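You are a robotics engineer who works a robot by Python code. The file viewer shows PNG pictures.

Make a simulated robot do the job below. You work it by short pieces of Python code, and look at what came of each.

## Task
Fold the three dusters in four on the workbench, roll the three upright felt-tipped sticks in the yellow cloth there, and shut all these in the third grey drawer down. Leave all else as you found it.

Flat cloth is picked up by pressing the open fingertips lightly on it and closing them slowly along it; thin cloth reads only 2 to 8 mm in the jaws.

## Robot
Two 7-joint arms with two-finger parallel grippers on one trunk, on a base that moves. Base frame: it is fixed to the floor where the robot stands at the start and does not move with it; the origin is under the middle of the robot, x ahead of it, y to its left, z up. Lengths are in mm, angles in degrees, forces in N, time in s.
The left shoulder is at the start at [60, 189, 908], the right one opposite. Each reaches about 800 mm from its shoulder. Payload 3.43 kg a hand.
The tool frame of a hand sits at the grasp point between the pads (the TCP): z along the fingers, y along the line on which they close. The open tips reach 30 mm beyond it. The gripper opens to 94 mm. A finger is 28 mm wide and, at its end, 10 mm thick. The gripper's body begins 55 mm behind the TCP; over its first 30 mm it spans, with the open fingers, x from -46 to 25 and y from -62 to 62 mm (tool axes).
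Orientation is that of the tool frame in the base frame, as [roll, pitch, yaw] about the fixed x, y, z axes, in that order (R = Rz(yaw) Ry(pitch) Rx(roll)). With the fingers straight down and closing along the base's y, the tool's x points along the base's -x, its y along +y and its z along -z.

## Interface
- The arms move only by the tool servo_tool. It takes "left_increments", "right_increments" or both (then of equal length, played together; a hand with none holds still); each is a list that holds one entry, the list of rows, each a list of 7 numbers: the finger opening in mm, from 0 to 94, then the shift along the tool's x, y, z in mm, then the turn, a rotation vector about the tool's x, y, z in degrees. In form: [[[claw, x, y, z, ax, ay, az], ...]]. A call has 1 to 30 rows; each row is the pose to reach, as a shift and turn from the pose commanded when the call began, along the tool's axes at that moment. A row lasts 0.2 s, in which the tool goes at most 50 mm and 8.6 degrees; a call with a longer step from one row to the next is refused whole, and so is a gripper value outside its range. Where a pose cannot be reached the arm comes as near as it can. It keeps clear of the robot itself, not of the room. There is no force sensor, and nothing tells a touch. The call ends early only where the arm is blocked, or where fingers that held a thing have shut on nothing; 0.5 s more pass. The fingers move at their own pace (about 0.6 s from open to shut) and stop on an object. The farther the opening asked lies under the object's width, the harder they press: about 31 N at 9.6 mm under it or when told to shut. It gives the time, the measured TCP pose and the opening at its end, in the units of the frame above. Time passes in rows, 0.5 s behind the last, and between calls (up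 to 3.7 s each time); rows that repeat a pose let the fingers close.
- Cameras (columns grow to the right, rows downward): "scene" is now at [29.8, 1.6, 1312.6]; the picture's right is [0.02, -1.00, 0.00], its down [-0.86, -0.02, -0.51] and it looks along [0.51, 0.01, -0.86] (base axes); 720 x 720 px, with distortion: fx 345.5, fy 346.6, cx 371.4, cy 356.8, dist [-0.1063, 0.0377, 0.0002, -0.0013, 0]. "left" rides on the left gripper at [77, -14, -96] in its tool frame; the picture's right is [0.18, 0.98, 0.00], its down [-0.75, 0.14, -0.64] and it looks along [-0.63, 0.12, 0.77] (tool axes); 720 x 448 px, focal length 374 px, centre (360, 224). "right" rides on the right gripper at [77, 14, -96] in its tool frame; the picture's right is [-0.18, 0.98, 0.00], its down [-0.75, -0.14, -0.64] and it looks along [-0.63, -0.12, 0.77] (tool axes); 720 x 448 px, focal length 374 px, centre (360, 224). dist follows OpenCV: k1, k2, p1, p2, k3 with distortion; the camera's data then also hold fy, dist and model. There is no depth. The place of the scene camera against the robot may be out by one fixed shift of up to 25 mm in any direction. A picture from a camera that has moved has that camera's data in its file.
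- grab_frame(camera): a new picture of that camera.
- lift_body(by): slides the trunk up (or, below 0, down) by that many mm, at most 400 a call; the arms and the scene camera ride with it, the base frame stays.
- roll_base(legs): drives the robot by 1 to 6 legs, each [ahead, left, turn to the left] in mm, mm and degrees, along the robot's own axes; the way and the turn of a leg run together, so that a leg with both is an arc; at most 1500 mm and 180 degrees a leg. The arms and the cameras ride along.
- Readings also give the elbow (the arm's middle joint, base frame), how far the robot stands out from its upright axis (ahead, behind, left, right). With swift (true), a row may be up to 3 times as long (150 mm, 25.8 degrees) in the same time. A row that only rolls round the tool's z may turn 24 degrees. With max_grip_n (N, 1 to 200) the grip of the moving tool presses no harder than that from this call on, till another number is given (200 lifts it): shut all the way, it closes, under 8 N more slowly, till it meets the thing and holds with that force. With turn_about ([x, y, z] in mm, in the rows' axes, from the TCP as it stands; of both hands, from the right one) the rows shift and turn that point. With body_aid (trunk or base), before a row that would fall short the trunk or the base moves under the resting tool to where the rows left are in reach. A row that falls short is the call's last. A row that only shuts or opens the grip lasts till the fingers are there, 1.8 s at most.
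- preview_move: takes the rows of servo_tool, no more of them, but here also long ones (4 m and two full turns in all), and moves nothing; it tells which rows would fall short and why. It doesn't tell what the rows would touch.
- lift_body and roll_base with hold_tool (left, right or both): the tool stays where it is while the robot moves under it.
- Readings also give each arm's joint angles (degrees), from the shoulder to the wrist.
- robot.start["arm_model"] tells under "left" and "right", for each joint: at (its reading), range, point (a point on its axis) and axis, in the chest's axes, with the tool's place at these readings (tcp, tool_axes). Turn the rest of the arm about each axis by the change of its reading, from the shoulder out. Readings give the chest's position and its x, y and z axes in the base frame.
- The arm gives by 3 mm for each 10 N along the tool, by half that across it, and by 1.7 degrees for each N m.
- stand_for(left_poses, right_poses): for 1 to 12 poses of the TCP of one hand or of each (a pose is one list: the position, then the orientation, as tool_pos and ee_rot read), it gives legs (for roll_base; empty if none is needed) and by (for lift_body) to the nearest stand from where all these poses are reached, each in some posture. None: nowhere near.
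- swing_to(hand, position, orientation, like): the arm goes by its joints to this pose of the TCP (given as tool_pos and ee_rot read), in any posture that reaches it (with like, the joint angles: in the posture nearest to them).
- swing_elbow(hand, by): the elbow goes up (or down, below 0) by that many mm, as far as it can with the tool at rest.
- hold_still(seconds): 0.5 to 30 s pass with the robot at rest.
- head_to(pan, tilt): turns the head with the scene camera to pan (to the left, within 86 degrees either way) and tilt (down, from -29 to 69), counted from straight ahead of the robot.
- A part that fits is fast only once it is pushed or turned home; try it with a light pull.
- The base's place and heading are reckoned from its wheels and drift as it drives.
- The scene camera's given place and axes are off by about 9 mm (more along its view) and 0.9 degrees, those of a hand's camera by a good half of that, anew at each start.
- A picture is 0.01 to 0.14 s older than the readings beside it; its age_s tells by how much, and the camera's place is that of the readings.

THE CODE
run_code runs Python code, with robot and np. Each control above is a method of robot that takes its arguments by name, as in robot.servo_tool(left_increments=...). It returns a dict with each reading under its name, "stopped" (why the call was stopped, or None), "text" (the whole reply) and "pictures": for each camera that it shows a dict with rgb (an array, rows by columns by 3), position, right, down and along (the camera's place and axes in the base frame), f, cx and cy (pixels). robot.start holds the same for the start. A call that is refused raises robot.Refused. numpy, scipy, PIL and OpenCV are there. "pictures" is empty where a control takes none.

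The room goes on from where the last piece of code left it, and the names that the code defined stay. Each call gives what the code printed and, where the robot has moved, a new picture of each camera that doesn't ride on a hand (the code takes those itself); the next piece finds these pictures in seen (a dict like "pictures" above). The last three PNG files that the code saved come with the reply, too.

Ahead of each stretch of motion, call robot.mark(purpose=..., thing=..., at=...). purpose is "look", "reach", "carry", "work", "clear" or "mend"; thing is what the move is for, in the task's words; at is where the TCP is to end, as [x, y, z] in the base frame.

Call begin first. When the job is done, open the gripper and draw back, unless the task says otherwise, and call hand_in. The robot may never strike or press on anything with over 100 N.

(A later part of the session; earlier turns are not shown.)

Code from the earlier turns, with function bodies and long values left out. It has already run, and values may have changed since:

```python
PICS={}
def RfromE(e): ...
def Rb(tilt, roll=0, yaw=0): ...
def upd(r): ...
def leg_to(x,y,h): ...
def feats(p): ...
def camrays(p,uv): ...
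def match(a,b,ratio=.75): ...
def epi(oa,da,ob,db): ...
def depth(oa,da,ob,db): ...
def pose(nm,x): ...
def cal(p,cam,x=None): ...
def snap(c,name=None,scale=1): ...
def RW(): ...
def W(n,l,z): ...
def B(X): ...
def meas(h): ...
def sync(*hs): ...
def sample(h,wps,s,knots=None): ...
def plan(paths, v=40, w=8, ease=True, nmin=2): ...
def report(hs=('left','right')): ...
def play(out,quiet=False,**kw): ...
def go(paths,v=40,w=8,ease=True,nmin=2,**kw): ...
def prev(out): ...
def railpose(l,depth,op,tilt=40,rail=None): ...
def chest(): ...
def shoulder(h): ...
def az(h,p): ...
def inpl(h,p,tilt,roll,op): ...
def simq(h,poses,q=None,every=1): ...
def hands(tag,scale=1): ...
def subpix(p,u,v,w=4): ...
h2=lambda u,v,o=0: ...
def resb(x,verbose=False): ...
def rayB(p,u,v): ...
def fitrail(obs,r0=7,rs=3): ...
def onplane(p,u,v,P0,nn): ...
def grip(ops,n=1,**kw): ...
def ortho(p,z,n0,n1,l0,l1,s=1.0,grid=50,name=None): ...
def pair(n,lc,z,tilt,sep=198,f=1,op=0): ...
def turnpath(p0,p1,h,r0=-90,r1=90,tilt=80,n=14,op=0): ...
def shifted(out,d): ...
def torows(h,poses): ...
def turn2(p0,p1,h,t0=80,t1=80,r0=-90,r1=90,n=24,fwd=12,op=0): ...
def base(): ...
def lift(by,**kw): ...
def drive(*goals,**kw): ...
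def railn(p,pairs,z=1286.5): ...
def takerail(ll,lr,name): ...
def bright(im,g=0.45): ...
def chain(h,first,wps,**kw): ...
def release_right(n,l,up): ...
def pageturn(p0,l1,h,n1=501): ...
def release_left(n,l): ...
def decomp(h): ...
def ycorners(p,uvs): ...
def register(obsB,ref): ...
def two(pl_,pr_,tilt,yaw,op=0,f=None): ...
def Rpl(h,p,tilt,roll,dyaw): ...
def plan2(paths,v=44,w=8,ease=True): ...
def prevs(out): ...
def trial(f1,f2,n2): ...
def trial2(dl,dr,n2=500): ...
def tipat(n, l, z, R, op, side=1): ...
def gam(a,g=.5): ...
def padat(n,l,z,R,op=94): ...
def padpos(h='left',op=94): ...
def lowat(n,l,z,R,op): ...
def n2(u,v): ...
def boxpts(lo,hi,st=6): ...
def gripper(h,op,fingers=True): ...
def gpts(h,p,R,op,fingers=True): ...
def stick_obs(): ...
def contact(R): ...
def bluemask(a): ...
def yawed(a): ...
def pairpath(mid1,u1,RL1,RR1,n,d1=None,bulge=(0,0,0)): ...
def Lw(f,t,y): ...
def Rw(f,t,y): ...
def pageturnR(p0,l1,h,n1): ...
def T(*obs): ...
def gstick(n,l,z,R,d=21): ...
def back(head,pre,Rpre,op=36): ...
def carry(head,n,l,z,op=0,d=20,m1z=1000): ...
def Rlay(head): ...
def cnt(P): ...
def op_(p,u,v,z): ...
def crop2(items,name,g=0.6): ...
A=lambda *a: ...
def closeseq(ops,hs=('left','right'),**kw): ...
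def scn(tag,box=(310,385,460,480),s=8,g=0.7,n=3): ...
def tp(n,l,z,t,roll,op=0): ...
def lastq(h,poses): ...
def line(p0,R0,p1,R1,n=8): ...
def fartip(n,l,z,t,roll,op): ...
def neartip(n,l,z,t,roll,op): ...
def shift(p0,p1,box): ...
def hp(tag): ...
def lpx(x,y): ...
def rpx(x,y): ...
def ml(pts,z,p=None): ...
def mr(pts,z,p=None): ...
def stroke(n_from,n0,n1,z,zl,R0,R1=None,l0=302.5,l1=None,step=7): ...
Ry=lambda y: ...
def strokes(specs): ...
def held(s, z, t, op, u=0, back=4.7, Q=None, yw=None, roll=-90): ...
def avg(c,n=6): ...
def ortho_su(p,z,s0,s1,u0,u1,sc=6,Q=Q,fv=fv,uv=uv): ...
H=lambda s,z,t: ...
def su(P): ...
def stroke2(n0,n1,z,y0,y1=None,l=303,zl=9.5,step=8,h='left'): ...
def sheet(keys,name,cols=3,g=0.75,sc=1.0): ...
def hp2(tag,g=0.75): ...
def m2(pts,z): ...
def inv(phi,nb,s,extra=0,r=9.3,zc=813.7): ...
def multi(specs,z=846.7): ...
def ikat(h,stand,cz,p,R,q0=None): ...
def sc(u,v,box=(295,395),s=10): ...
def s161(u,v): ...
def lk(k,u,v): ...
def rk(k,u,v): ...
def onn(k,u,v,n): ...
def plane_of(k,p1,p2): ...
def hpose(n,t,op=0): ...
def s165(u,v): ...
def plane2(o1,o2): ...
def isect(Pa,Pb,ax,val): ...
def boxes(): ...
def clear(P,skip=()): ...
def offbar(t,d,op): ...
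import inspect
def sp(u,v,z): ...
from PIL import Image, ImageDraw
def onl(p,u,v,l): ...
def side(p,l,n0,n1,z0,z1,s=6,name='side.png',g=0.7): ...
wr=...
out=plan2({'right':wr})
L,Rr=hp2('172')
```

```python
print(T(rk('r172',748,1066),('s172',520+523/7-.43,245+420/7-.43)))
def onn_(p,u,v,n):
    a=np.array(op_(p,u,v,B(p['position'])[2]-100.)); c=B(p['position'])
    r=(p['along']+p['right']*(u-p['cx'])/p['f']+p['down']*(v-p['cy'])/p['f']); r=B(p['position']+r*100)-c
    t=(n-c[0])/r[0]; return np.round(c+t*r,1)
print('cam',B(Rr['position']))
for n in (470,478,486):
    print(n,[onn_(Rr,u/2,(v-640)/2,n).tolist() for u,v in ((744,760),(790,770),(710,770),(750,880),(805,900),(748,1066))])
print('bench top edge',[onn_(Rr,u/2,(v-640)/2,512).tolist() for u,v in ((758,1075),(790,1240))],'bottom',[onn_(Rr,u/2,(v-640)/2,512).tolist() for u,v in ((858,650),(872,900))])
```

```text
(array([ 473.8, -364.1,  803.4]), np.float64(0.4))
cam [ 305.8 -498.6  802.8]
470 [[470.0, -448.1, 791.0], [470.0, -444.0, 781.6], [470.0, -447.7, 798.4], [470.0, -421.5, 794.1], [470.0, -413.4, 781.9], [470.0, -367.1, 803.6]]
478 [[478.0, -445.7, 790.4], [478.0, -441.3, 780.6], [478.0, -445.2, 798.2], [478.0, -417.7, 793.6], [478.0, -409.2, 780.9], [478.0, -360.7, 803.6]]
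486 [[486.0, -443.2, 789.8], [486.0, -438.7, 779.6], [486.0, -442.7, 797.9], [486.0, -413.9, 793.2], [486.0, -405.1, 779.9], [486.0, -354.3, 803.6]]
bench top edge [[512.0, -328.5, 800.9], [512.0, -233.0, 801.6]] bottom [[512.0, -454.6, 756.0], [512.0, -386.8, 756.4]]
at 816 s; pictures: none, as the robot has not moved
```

```python
Rd=Rb(85,-90)
go({'right':[(A(440,-418,802),Rd,57),(A(476,-418,801),Rd,57)]},v=25,max_grip_n=200)
Rr=snap('right'); PICS['r173']=Rr
crop2([(Rr,(200,0,520,340),3)],'c.png',g=0.8)
```

```text
rows 5 t 817.8
right [ 476.5 -417.4  799.9] err(tool) [-0.6  1.   0.6] rot [-0.2  0.1  0. ] open 55.2 q [46.9, 50.9, -2.9, 96.9, -54.8, -62.1, -61.8]
at 818 s; pictures: scene, c.png
```

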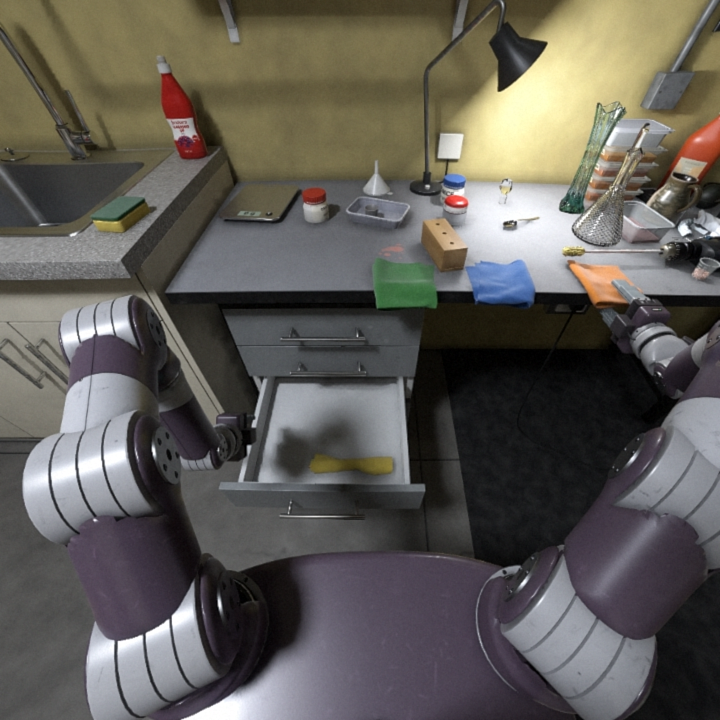

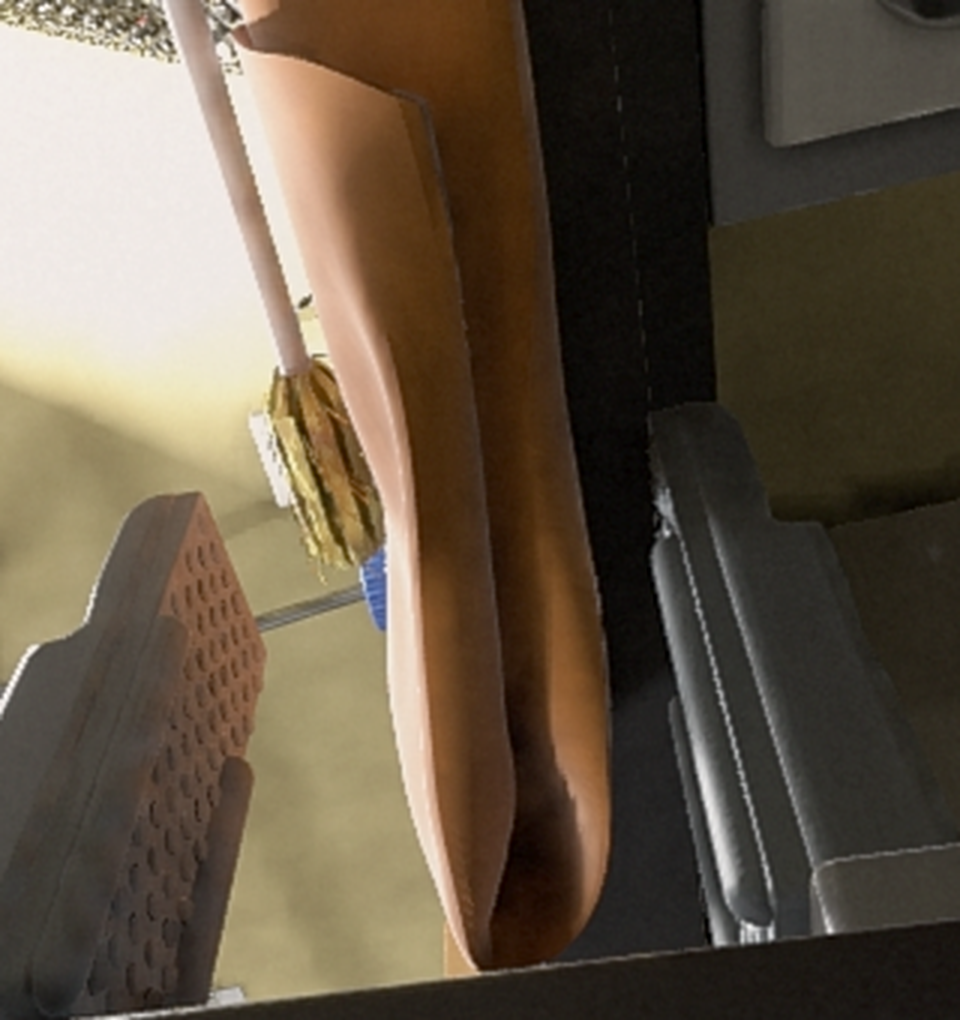

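```python
rows=[(A(476,-418,803),Rd,42.),(A(476,-418,805),Rd,26.),(A(476,-418,807),Rd,12.),(A(476,-418,808),Rd,0.),(A(476,-418,808),Rd,0.)]
play({'right':rows})
Rr=snap('right'); crop2([(Rr,(200,0,520,340),2)],'c.png',g=0.8)
LO=90
def tpw(n,l,z,t,roll,op=0,yaw=0):
    p,R,o=tp(n,l,z,t,roll,op); return (p[0],p[1],p[2],t,roll,yaw,op)
wr=[(462,-417,842,80,-90,0,0),(405,-385,850,68,-90,0,0),(375,-230,770,55,-90,0,0),(390,-30,640,46,-90,0,0),tpw(440,LO,535,42,-90)]
out=plan2({'right':wr},v=40)
_=simq('right',out['right'],every=2)
print([clear(gpts('right',p,R,o)) for p,R,o in out['right']][::2])
print(len(out['right']))
print(prevs(out))
```

```text
rows 5 t 818.9
right [ 475.6 -418.1  807.4] err(tool) [ 0.1  0.6 -0.3] rot [0.1 0.1 0.2] open 8.4 q [47.1, 50.1, -3.1, 97.1, -55.0, -62.0, -61.0]
right 0 [ 472. -418.  826.] [ 47  47  -4  98 -58 -59 -58] 0.0
right 2 [ 417. -396.  849.] [ 50  34  -6 110 -71 -49 -48] 0.0
right 4 [ 389. -340.  836.] [ 46  25  -5 121 -74 -42 -47] 0.0
right 6 [ 377. -267.  793.] [ 36  20   1 131 -55 -37 -63] 0.0
right 8 [ 375. -199.  752.] [ 24  19   6 136 -33 -36 -77] 0.0
right 10 [ 379. -134.  711.] [ 10  23  11 136 -12 -39 -87] 0.0
right 12 [385. -70. 667.] [ -4  30  13 132   5 -42 -91] 0.0
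right 14 [394.  -7. 624.] [-16  38  13 124  18 -41 -92] 0.0
right 16 [410.  54. 581.] [-25  49  11 114  29 -37 -95] 0.0
right 18 [422.  90. 554.] [-29  56   8 106  36 -34 -99] 0.0
[('bench', 14), ('bench', 74), ('bench', 95), ('bench', 104), ('bench', 108), ('bench', 121), ('bench', 125), ('bench', 126), ('h2', 87), ('h2', 60)]
19
every row is in reach
at 819 s; pictures: scene, c.png
```

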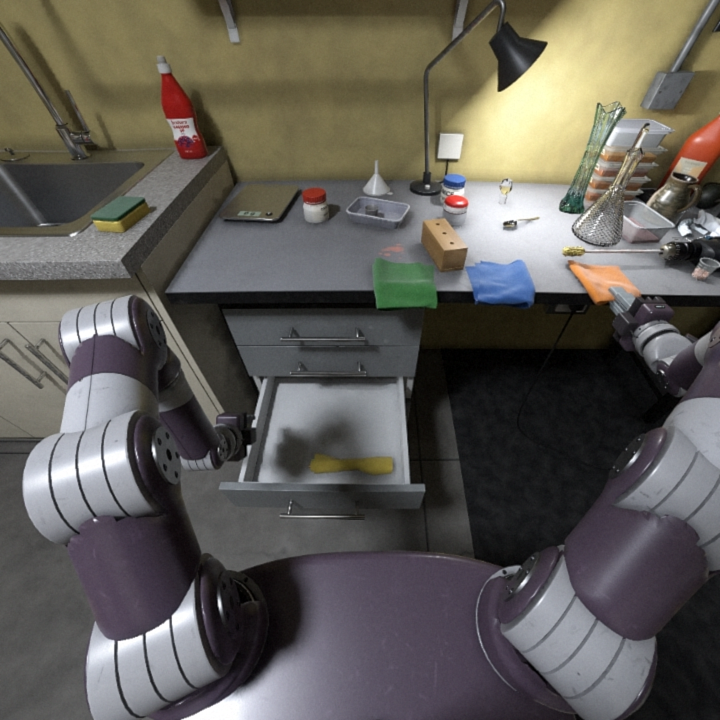

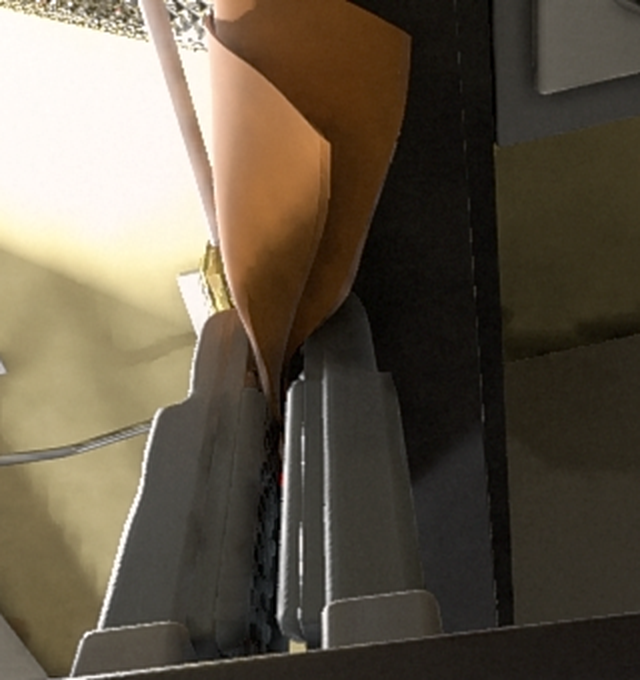

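```python
robot.mark(purpose='carry',thing='the orange duster',at=W(392,LO,398).tolist())
wr=[(455,-417,842,79,-90,0,0),(380,-410,836,63,-90,0,0),(345,-330,770,50,-90,0,0),(365,-170,690,46,-90,0,0),(392,-10,628,44,-90,0,0),tpw(432,LO,540,42,-90)]
out=plan2({'right':wr},v=36)
_=simq('right',out['right'],every=3)
t=prevs(out); print(t)
if t=='every row is in reach':
    play(out)
    L,Rr=hp2('174'); s=scn('174',box=(280,330,480,510),s=5); side(L,LO+62,340,560,350,570,s=4)
```

```text
right 0 [ 470. -418.  824.] [ 47  47  -4  98 -58 -59 -58] 0.0
right 3 [ 383. -411.  837.] [ 54  33  -7 111 -83 -47 -41] 0.0
right 6 [ 346. -340.  777.] [ 48  25  -2 125 -80 -35 -47] 0.0
right 9 [ 352. -251.  726.] [ 34  22   7 132 -49 -33 -70] 0.0
right 12 [ 367. -156.  684.] [ 14  24  15 133 -17 -37 -86] 0.0
right 15 [383. -60. 649.] [ -6  30  16 128   7 -39 -91] 0.0
right 18 [400.  30. 604.] [-22  42  15 117  25 -37 -94] 0.0
right 21 [414.  90. 559.] [-30  53  12 106  37 -34 -99] 0.0
every row is in reach
rows 22 t 824.3
right [414.2  90.3 558.7] err(tool) [-0.3  0.1  0.1] rot [ 0.2 -0.1  0.1] open 6.8 q [-29.6, 52.2, 12.8, 105.9, 35.9, -34.7, -97.5]
at 825 s; pictures: scene, c.png, sc.png, side.png
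```

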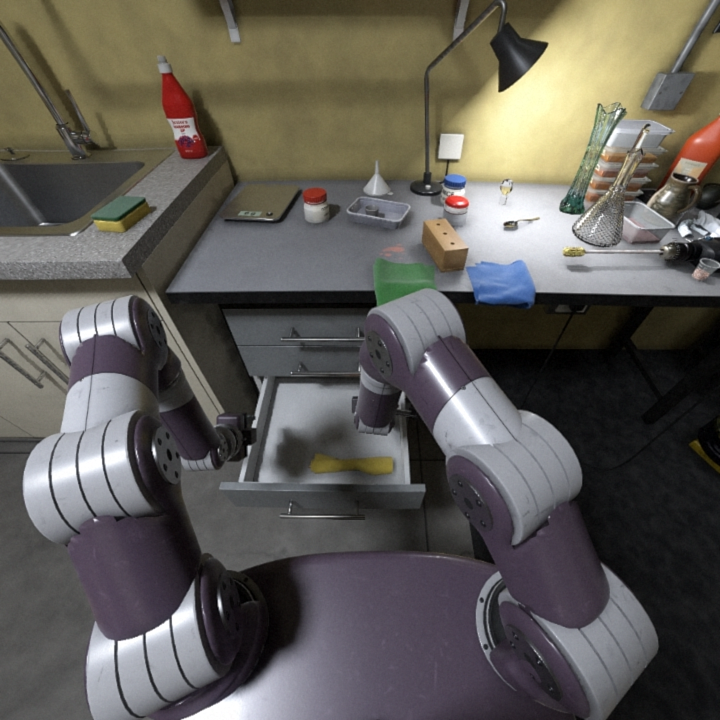

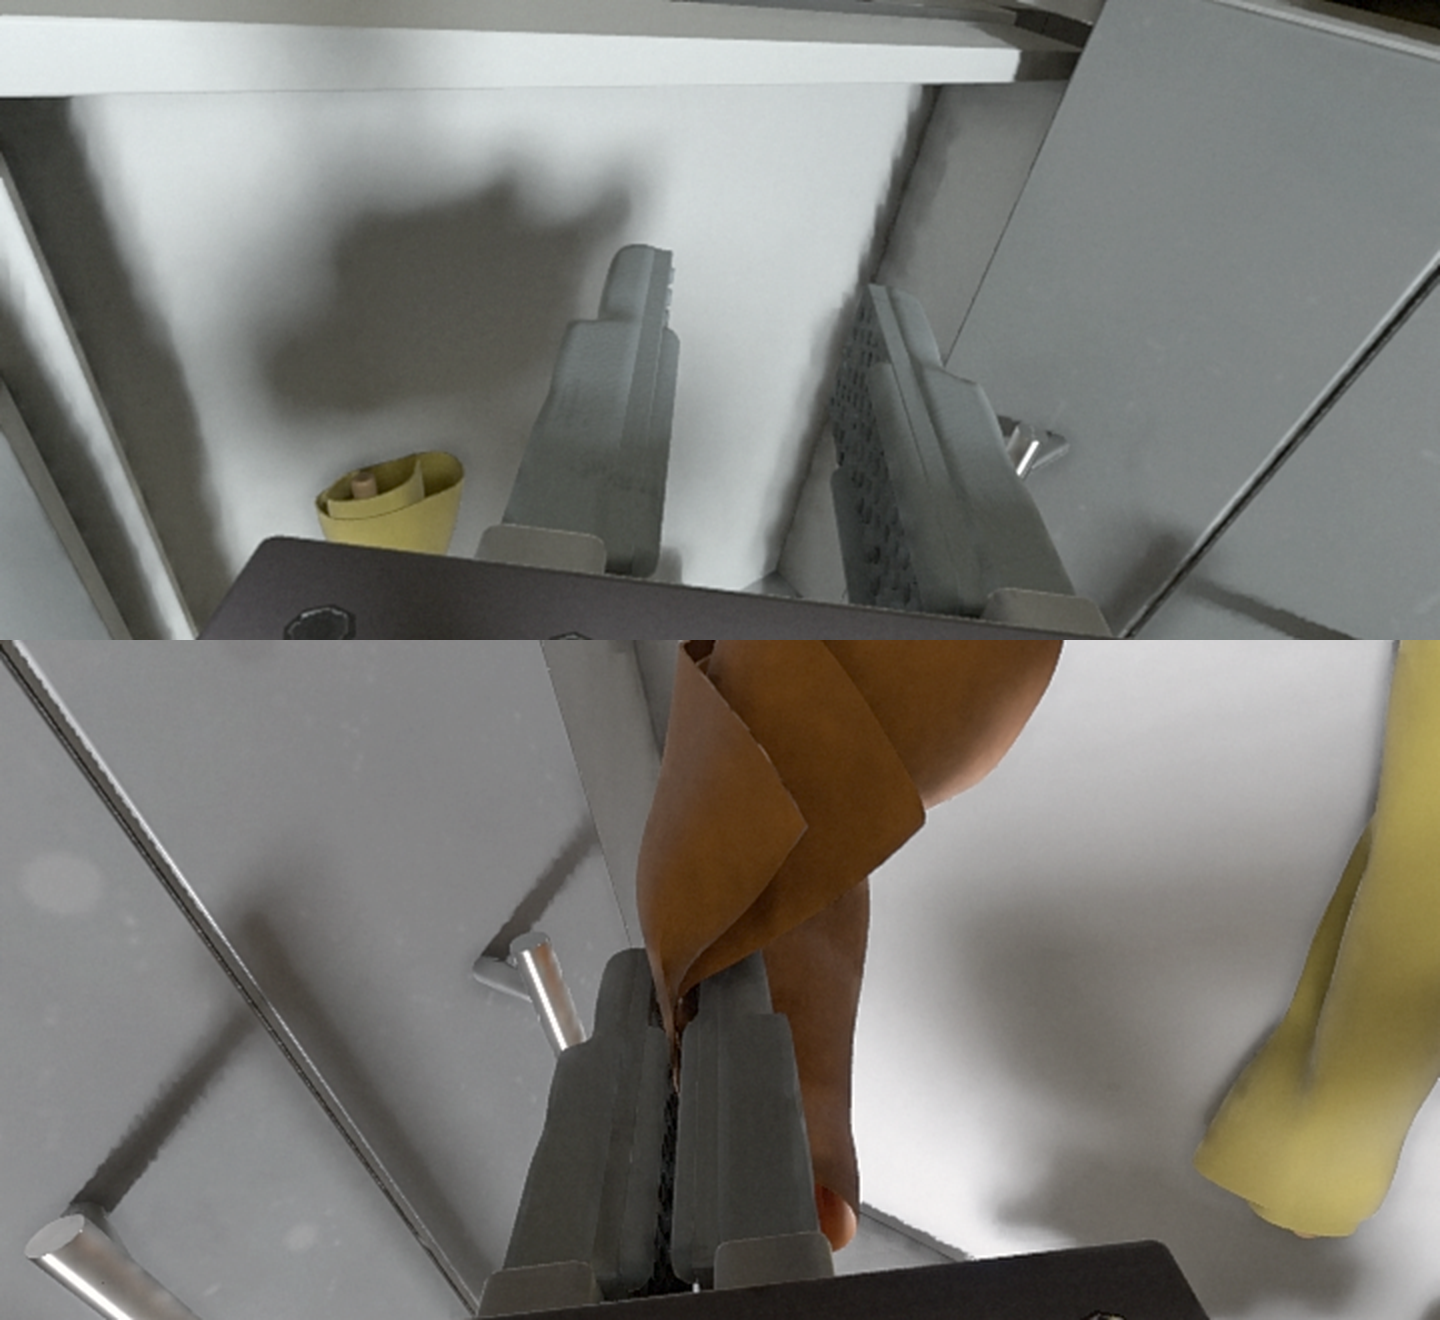

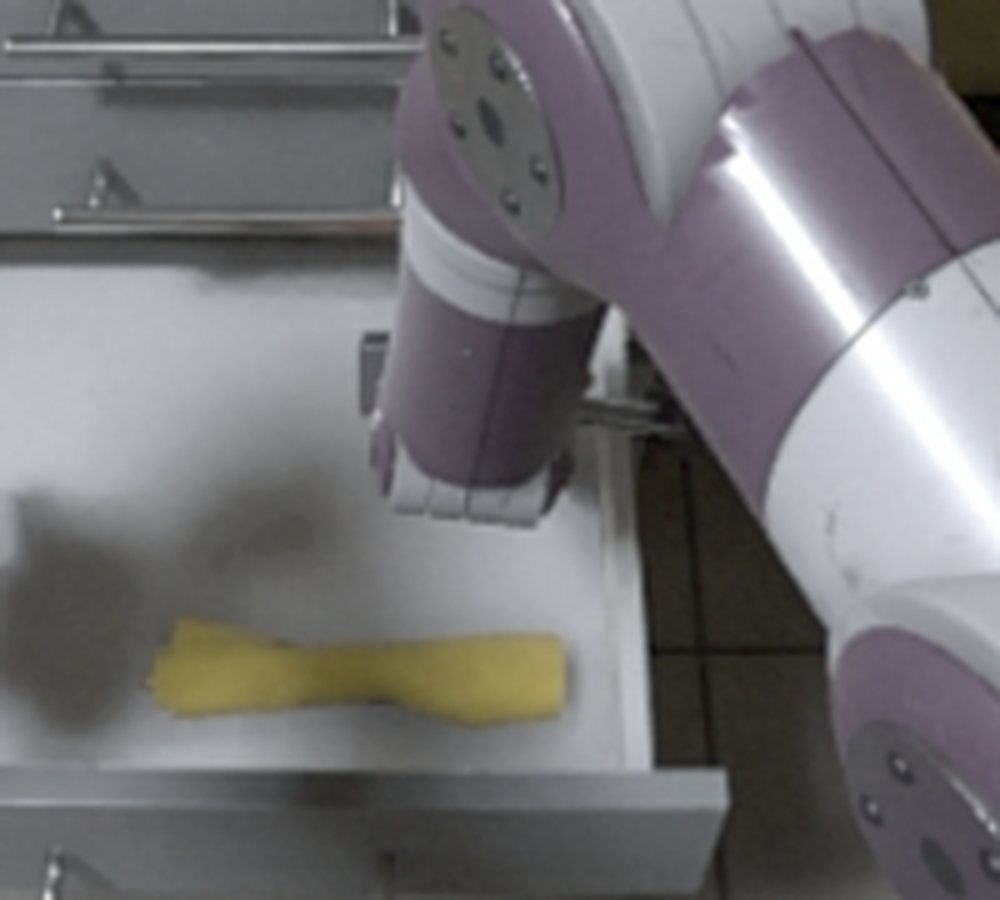

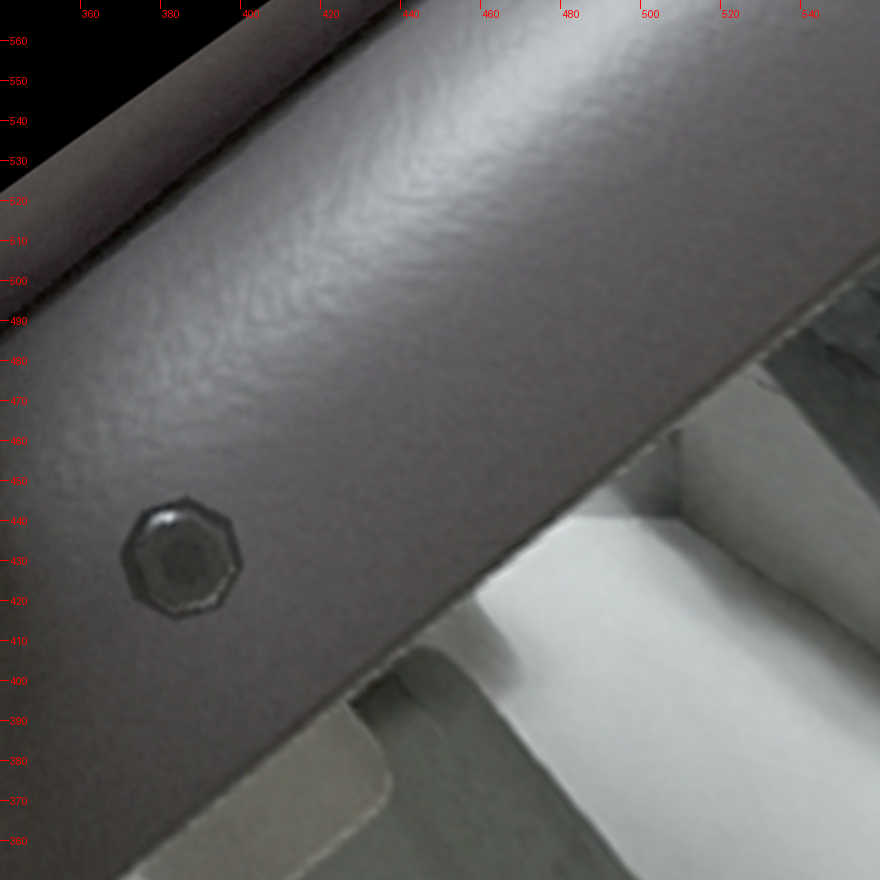

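```python
print(B(Rr['position']))
Image.fromarray(gam(Rr['rgb'],0.7)).resize((1440,896),Image.LANCZOS).save('c.png')
for nm,(u,v),ls in (('top near-right corner',(805,828),(35,45,55)),('bottom near-right corner',(925,818),(35,45,55)),('near-left loop',(838,1245),(135,145,155)),('bulge a',(1060,645),(25,35,45,60)),('bulge b',(990,770),(35,45,60,75)),('left sil',(868,890),(90,110,130,150)),('top edge',(685,645),(30,40,50))):
    print(nm,[onl(Rr,u/2,(v-640)/2,l).tolist() for l in ls])
```

```text
[334.4   9.1 617.6]
top near-right corner [[374.1, 35.0, 569.3], [389.4, 45.0, 550.6], [404.7, 55.0, 532.0]]
bottom near-right corner [[365.3, 35.0, 564.8], [377.3, 45.0, 544.4], [389.2, 55.0, 524.0]]
near-left loop [[396.5, 135.0, 547.3], [401.4, 145.0, 541.7], [406.4, 155.0, 536.1]]
bulge a [[359.3, 25.0, 556.0], [374.9, 35.0, 517.2], [390.6, 45.0, 478.5], [414.0, 60.0, 420.4]]
bulge b [[365.0, 35.0, 554.5], [376.8, 45.0, 530.1], [394.5, 60.0, 493.6], [412.2, 75.0, 457.0]]
left sil [[423.7, 90.0, 489.7], [445.8, 110.0, 458.1], [467.9, 130.0, 426.5], [490.0, 150.0, 394.8]]
top edge [[422.1, 30.0, 532.4], [464.1, 40.0, 491.7], [506.1, 50.0, 450.9]]
at 825 s; pictures: c.png
```

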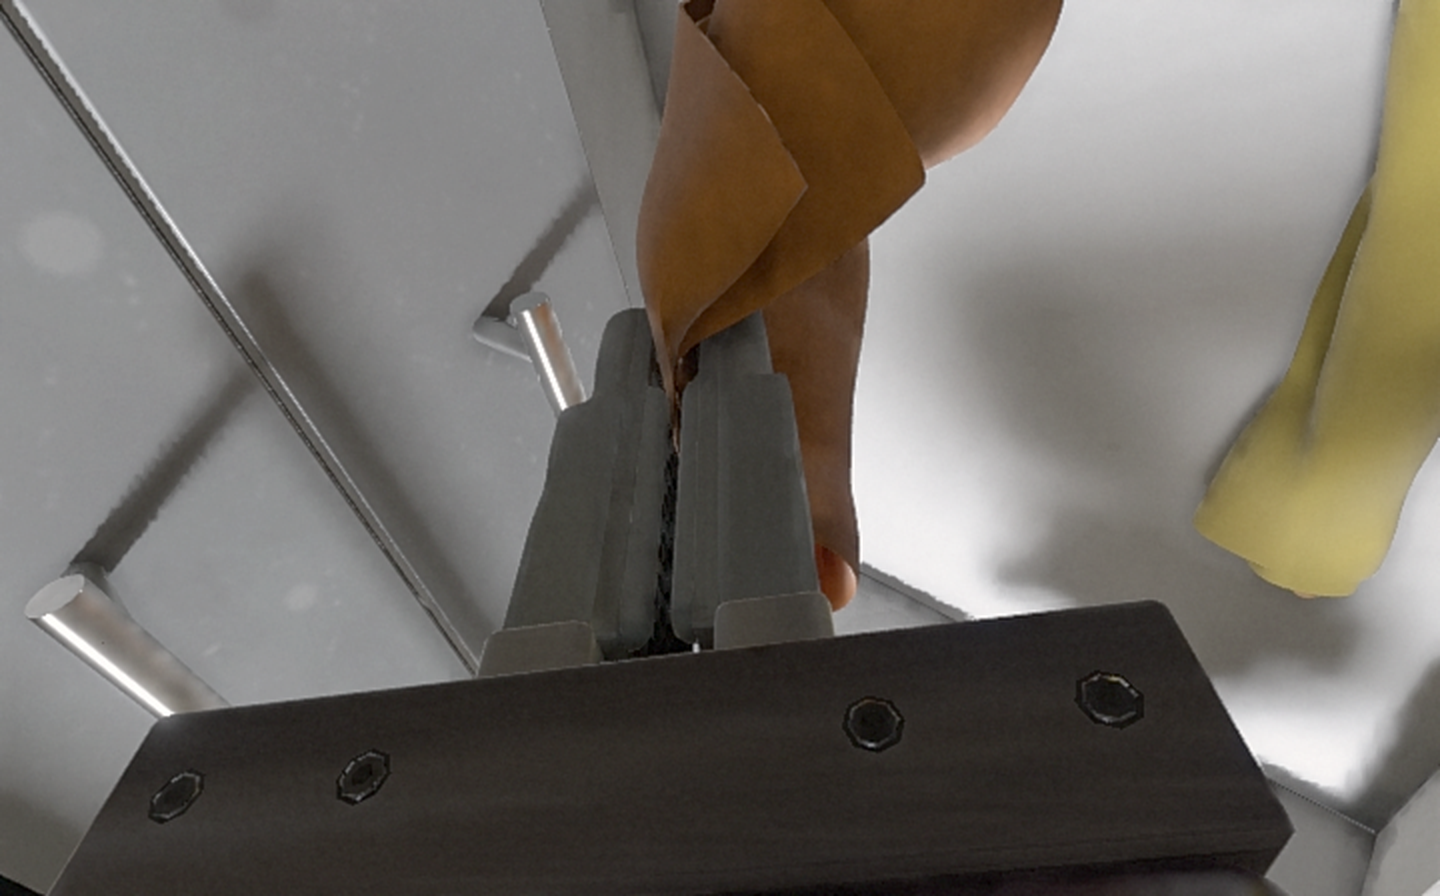

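```python
def camproj(h,p,R,X):
    sg=1 if h=='left' else -1
    c=p+R@A(77,-14*sg,-96); r=R@A(0.18*sg,0.98,0); d=R@A(-0.75,0.14*sg,-0.64); a=R@A(-0.63,0.12*sg,0.77)
    Y=np.array(X,float)-c; return np.round([360+374*(Y@r)/(Y@a),224+374*(Y@d)/(Y@a)])
for p,R in (((345,388,535),Rb(40,90)),((345,335,650),Rb(45,90,-12)),((345,335,650),Rb(45,90,-22)),((340,345,630),Rb(48,90,-20))):
    print(p,[camproj('left',A(*p),R,X).tolist() for X in ((520,160,366),(520,35,366),(385,160,366),(385,35,366),(505,98,490))])
LO=97
wr1=[tpw(470,LO,515,51,-90),tpw(506,LO,492,59,-90)]
wr2=[tpw(492,LO,452,53,-90),tpw(462,LO,415,44,-90),tpw(432,LO,390,36,-90),tpw(408,LO,377,30,-90)]
out=plan2({'right':wr1+wr2},v=25,w=5)
_=simq('right',out['right'],every=2)
print([clear(gpts('right',p,R,8)) for p,R,o in out['right']])
```

```text
(345, 388, 535) [[347.0, 239.0], [333.0, 302.0], [244.0, 282.0], [245.0, 349.0], [395.0, 348.0]]
(345, 335, 650) [[298.0, 120.0], [306.0, 192.0], [199.0, 166.0], [226.0, 239.0], [357.0, 213.0]]
(345, 335, 650) [[314.0, 88.0], [330.0, 160.0], [222.0, 148.0], [258.0, 214.0], [381.0, 179.0]]
(340, 345, 630) [[311.0, 104.0], [324.0, 174.0], [220.0, 165.0], [253.0, 230.0], [379.0, 194.0]]
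right 0 [421.  92. 553.] [-30  54  13 104  36 -36 -98] 0.0
right 2 [455.  97. 527.] [-29  64  13  95  34 -45 -96] 0.0
right 4 [482.  97. 496.] [-28  73  12  85  32 -50 -96] 0.0
right 6 [462.  97. 453.] [-28  77  11  83  33 -42 -96] 0.0
right 8 [431.  97. 422.] [-29  78  11  83  35 -34 -97] 0.0
right 10 [401.  97. 402.] [-29  78  11  84  36 -26 -97] 0.0
right 11 [395.  97. 399.] [-29  78  11  85  36 -25 -98] 0.0
[('h2', 58), ('h2', 42), ('h2', 22), ('h2', 7), ('h2', 16), ('h2', 38), ('rwall', 41), ('rwall', 31), ('rwall', 23), ('floor', 15), ('floor', 7), ('floor', 4)]
at 825 s; pictures: none, as the robot has not moved
```

```python
print(boxes() if callable(boxes) else boxes)
for n in (485,495,505):
    for z in (485,495,505):
        print(n,z,[(t,clear(gpts('right',*tp(n,LO,z,t,-90)[:2],8))[1]) for t in (45,55,65,75)])
```

```text
{'panel': ((230, -28, 335), (249, 453, 459)), 'fwall': ((248, 2, 345), (265, 422, 433)), 'rwall': ((248, 2, 345), (640, 18, 433)), 'lwall': ((248, 406, 345), (640, 422, 433)), 'floor': ((248, 2, 345), (640, 422, 362)), 'upper': ((555, -30, 461), (600, 453, 764)), 'h2': ((509, 105, 518), (556, 313, 532)), 'h1': ((509, 105, 650), (556, 313, 666)), 'h3': ((180, 108, 387), (192, 316, 400)), 'bench': ((511, -900, 764), (1100, 545, 804))}
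485 485 [(45, 27), (55, 28), (65, 27), (75, 27)]
485 495 [(45, 20), (55, 20), (65, 20), (75, 21)]
485 505 [(45, 13), (55, 14), (65, 15), (75, 17)]
495 485 [(45, 17), (55, 22), (65, 23), (75, 23)]
495 495 [(45, 13), (55, 14), (65, 14), (75, 13)]
495 505 [(45, 6), (55, 5), (65, 6), (75, 7)]
505 485 [(45, 8), (55, 13), (65, 19), (75, 20)]
505 495 [(45, 6), (55, 8), (65, 10), (75, 10)]
505 505 [(45, 0), (55, 0), (65, 1), (75, 1)]
at 825 s; pictures: none, as the robot has not moved
```

```python
wr1=[tpw(466,LO,511,51,-90),tpw(493,LO,492,58,-90)]
wl1=[(345,360,595,43,90,-11,50),(345,335,650,45,90,-22,57)]
out=plan2({'right':wr1,'left':wl1},v=25,w=5)
print([clear(gpts('right',p,R,8)) for p,R,o in out['right']])
_=simq('left',out['left'],every=3)
t=prevs(out); print(t)
if t=='every row is in reach' or 'fall' not in t:
    play(out)
    L,Rr=hp2('175'); side(L,LO+55,380,580,340,540,s=4)
```

```text
[('h2', 61), ('h2', 52), ('h2', 42), ('h2', 33), ('h2', 24), ('h2', 19), ('h2', 17), ('h2', 17)]
left 0 [345. 385. 542.] [ 21  44  28 115 -20 -47 -94] 0.0
left 3 [345. 361. 592.] [ 21  36  25 122 -30 -46 -93] 0.0
left 6 [345. 338. 643.] [ 22  29  20 127 -45 -42 -87] 0.0
left 7 [345. 335. 650.] [ 22  28  20 128 -48 -42 -85] 0.0
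every row is in reach
rows 8 t 826.9
right [470.1  97.1 505.1] err(tool) [-0.1  0.2 -0.2] rot [-0.2  0.1  0.1] open 7.2 q [-29.0, 69.8, 13.8, 88.4, 32.5, -51.0, -95.0]
left [344.4 335.4 650.2] err(tool) [ 0.1 -0.4 -0.7] rot [-0.1  0.1  0. ] open 56.4 q [22.0, 26.8, 20.9, 127.6, -47.6, -41.9, -85.4]
at 827 s; pictures: scene, c.png, side.png
```

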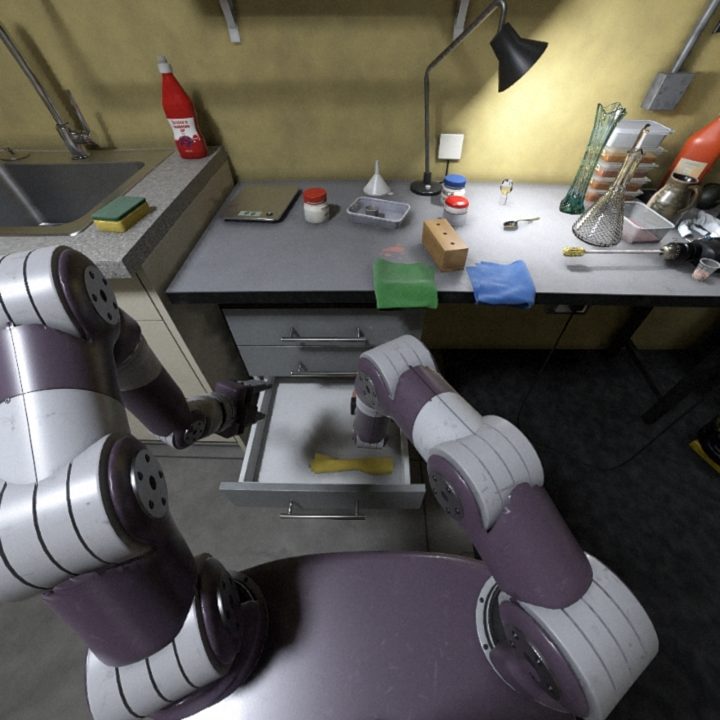

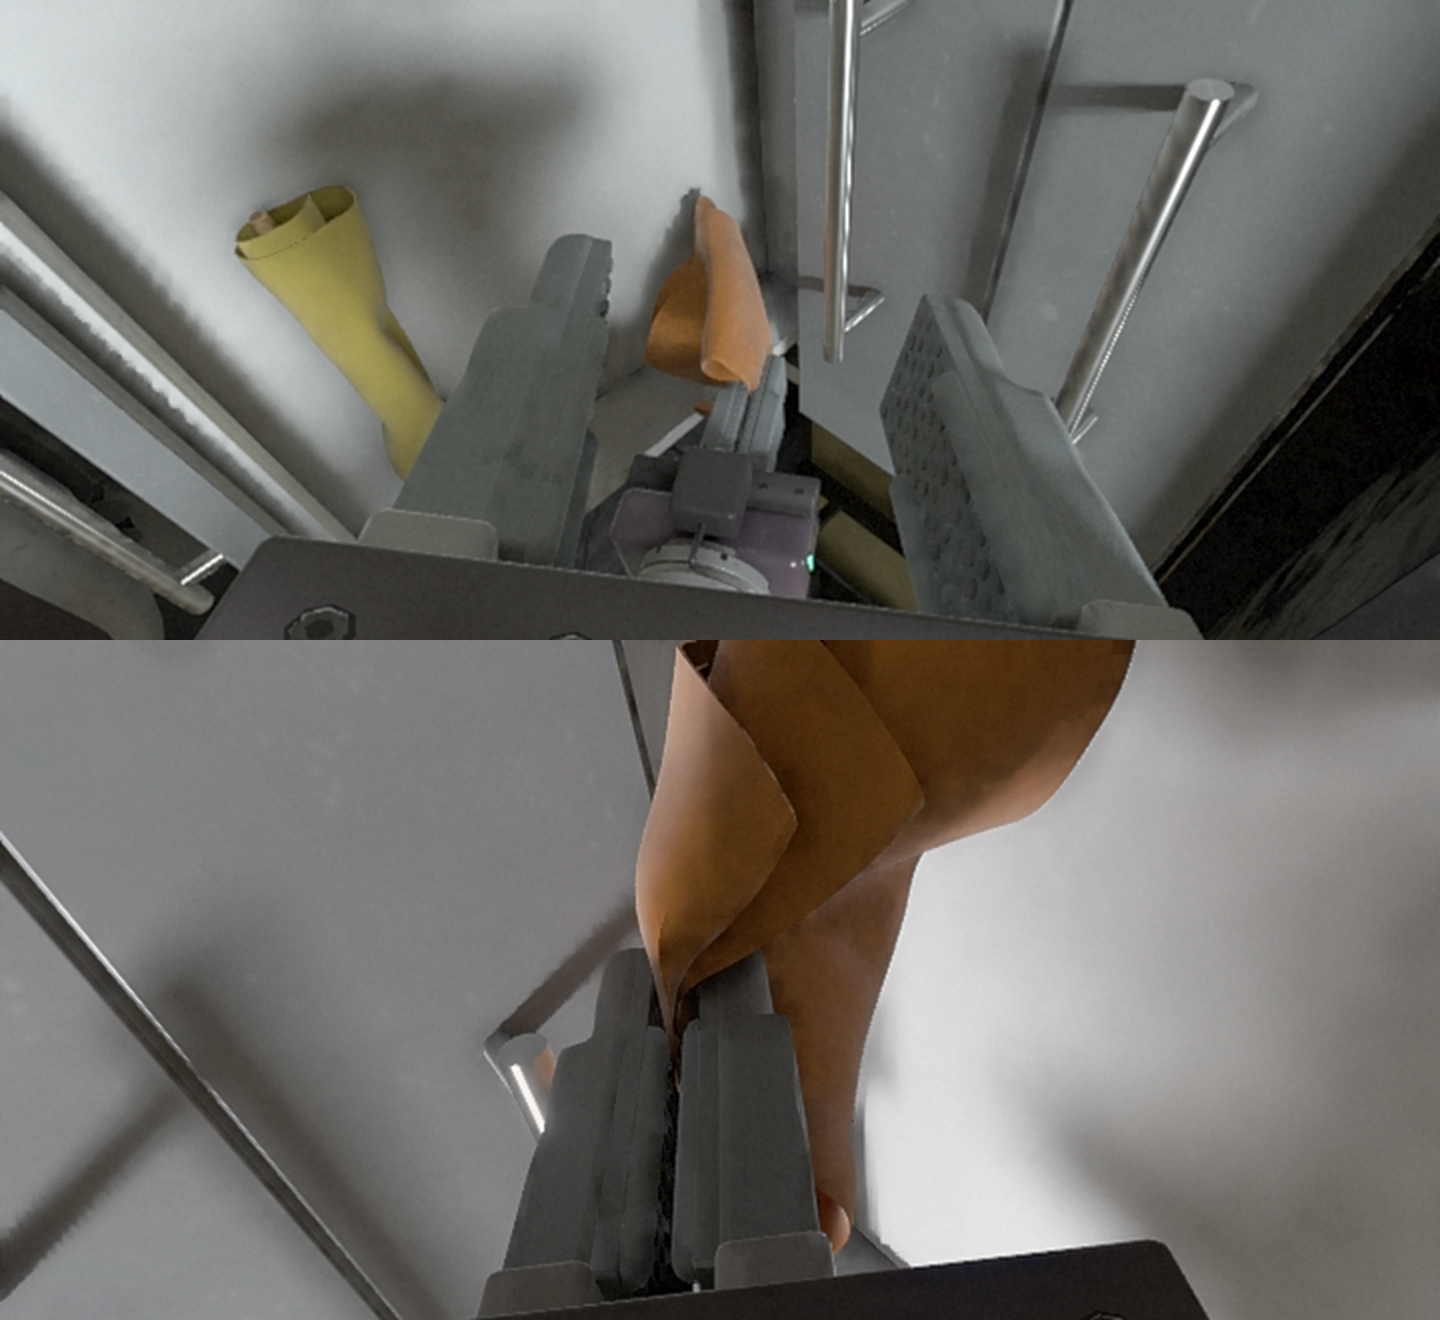

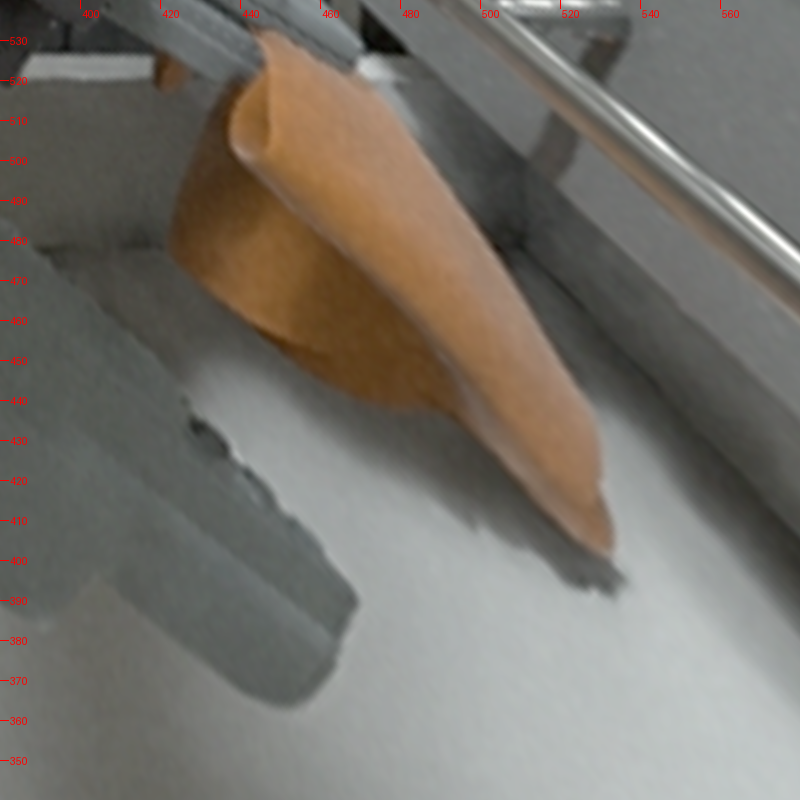

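```python
crop2([(L,(300,80,420,230),7)],'c2.png',g=0.6)
for nm,(u,v) in (('tip',(700,197)),('e1',(697,257)),('e2',(668,278)),('e3',(655,315)),('e4',(645,360)),('nr corner',(703,408))):
    print(nm,[op_(L,u/2,v/2,z).tolist() for z in (370,385,400,420,440)])
print(T(lk('l175',645,360),rk('r175',1040,812)))
print(T(lk('l175',700,408),rk('r175',922,803)))
print(T(lk('l175',668,278),rk('r175',1040,812)),T(lk('l175',697,257),rk('r175',920,853)),T(lk('l175',655,315),rk('r175',1040,812)))
```

```text
tip [[555.6392527732421, 121.7804454605702, 370.0], [544.0849978901805, 135.69873835188878, 385.0], [532.5307430071189, 149.61703124320735, 400.0], [517.1250698297034, 168.17475509829882, 420.0], [501.7193966522879, 186.73247895339026, 440.0]]
e1 [[545.1677763868381, 77.02409351727295, 370.0], [534.0785728496685, 92.93007190205986, 385.0], [522.9893693124991, 108.83605028684678, 400.0], [508.20376459627306, 130.04402146656264, 420.0], [493.418159880047, 151.25199264627855, 440.0]]
e2 [[517.2501396486273, 76.88371754214421, 370.0], [507.40079322999065, 92.79593019932554, 385.0], [497.551446811354, 108.70814285650687, 400.0], [484.4189849198385, 129.92442639941527, 420.0], [471.286523028323, 151.14070994232372, 440.0]]
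e3 [[499.7871801984106, 53.903112738338336, 370.0], [490.7133856213583, 70.83592275916368, 385.0], [481.63959104430603, 87.76873277998902, 400.0], [469.541198274903, 110.34581280775615, 420.0], [457.4428055055, 132.92289283552327, 440.0]]
e4 [[482.08635305315, 20.30791663612723, 370.0], [473.7986743191316, 38.732731278490746, 385.0], [465.5109955851131, 57.15754592085432, 400.0], [454.4607572730885, 81.72396544400567, 420.0], [443.410518961064, 106.29038496715702, 440.0]]
nr corner [[525.2526683109295, -80.30175041839647, 370.0], [515.0479195987084, -57.408734793962026, 385.0], [504.8431708864873, -34.51571916952753, 400.0], [491.2368392701925, -3.991698336948218, 420.0], [477.63050765389767, 26.53232249563115, 440.0]]
(array([461.5,  78.4, 421.4]), np.float64(7.1))
(array([460.6,  61.8, 461.1]), np.float64(0.1))
(array([501.1,  98.7, 387.7]), np.float64(3.5)) (array([522.8, 110. , 401.2]), np.float64(0.8)) (array([482.5,  89.5, 402.4]), np.float64(2.2))
at 827 s; pictures: c2.png
```

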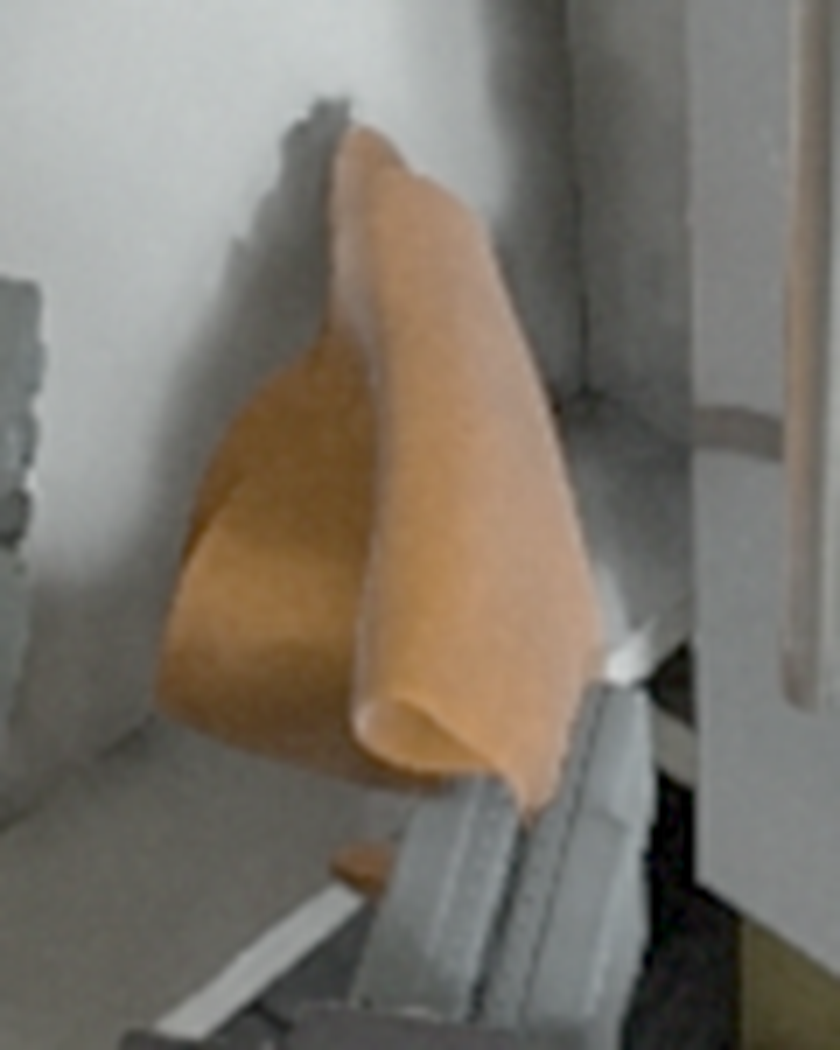

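```python
wr=[tpw(489,LO,470,57,-90),tpw(455,LO,444,49,-90),tpw(415,LO,418,38,-90)]
out=plan2({'right':wr},v=22,w=5)
print([clear(gpts('right',p,R,8)) for p,R,o in out['right']])
play(out)
L,Rr=hp2('176'); _=scn('176',box=(300,370,430,490),s=7)
```

```text
[('h2', 24), ('h2', 34), ('h2', 49), ('rwall', 50), ('rwall', 47), ('rwall', 45), ('rwall', 43), ('rwall', 42)]
rows 8 t 829.3
right [398.2  96.7 437.8] err(tool) [ 0.3  0.4 -0. ] rot [ 0.2  0.  -0.1] open 6.8 q [-30.9, 71.0, 15.2, 90.5, 33.6, -35.5, -93.0]
at 829 s; pictures: scene, c.png, sc.png
```

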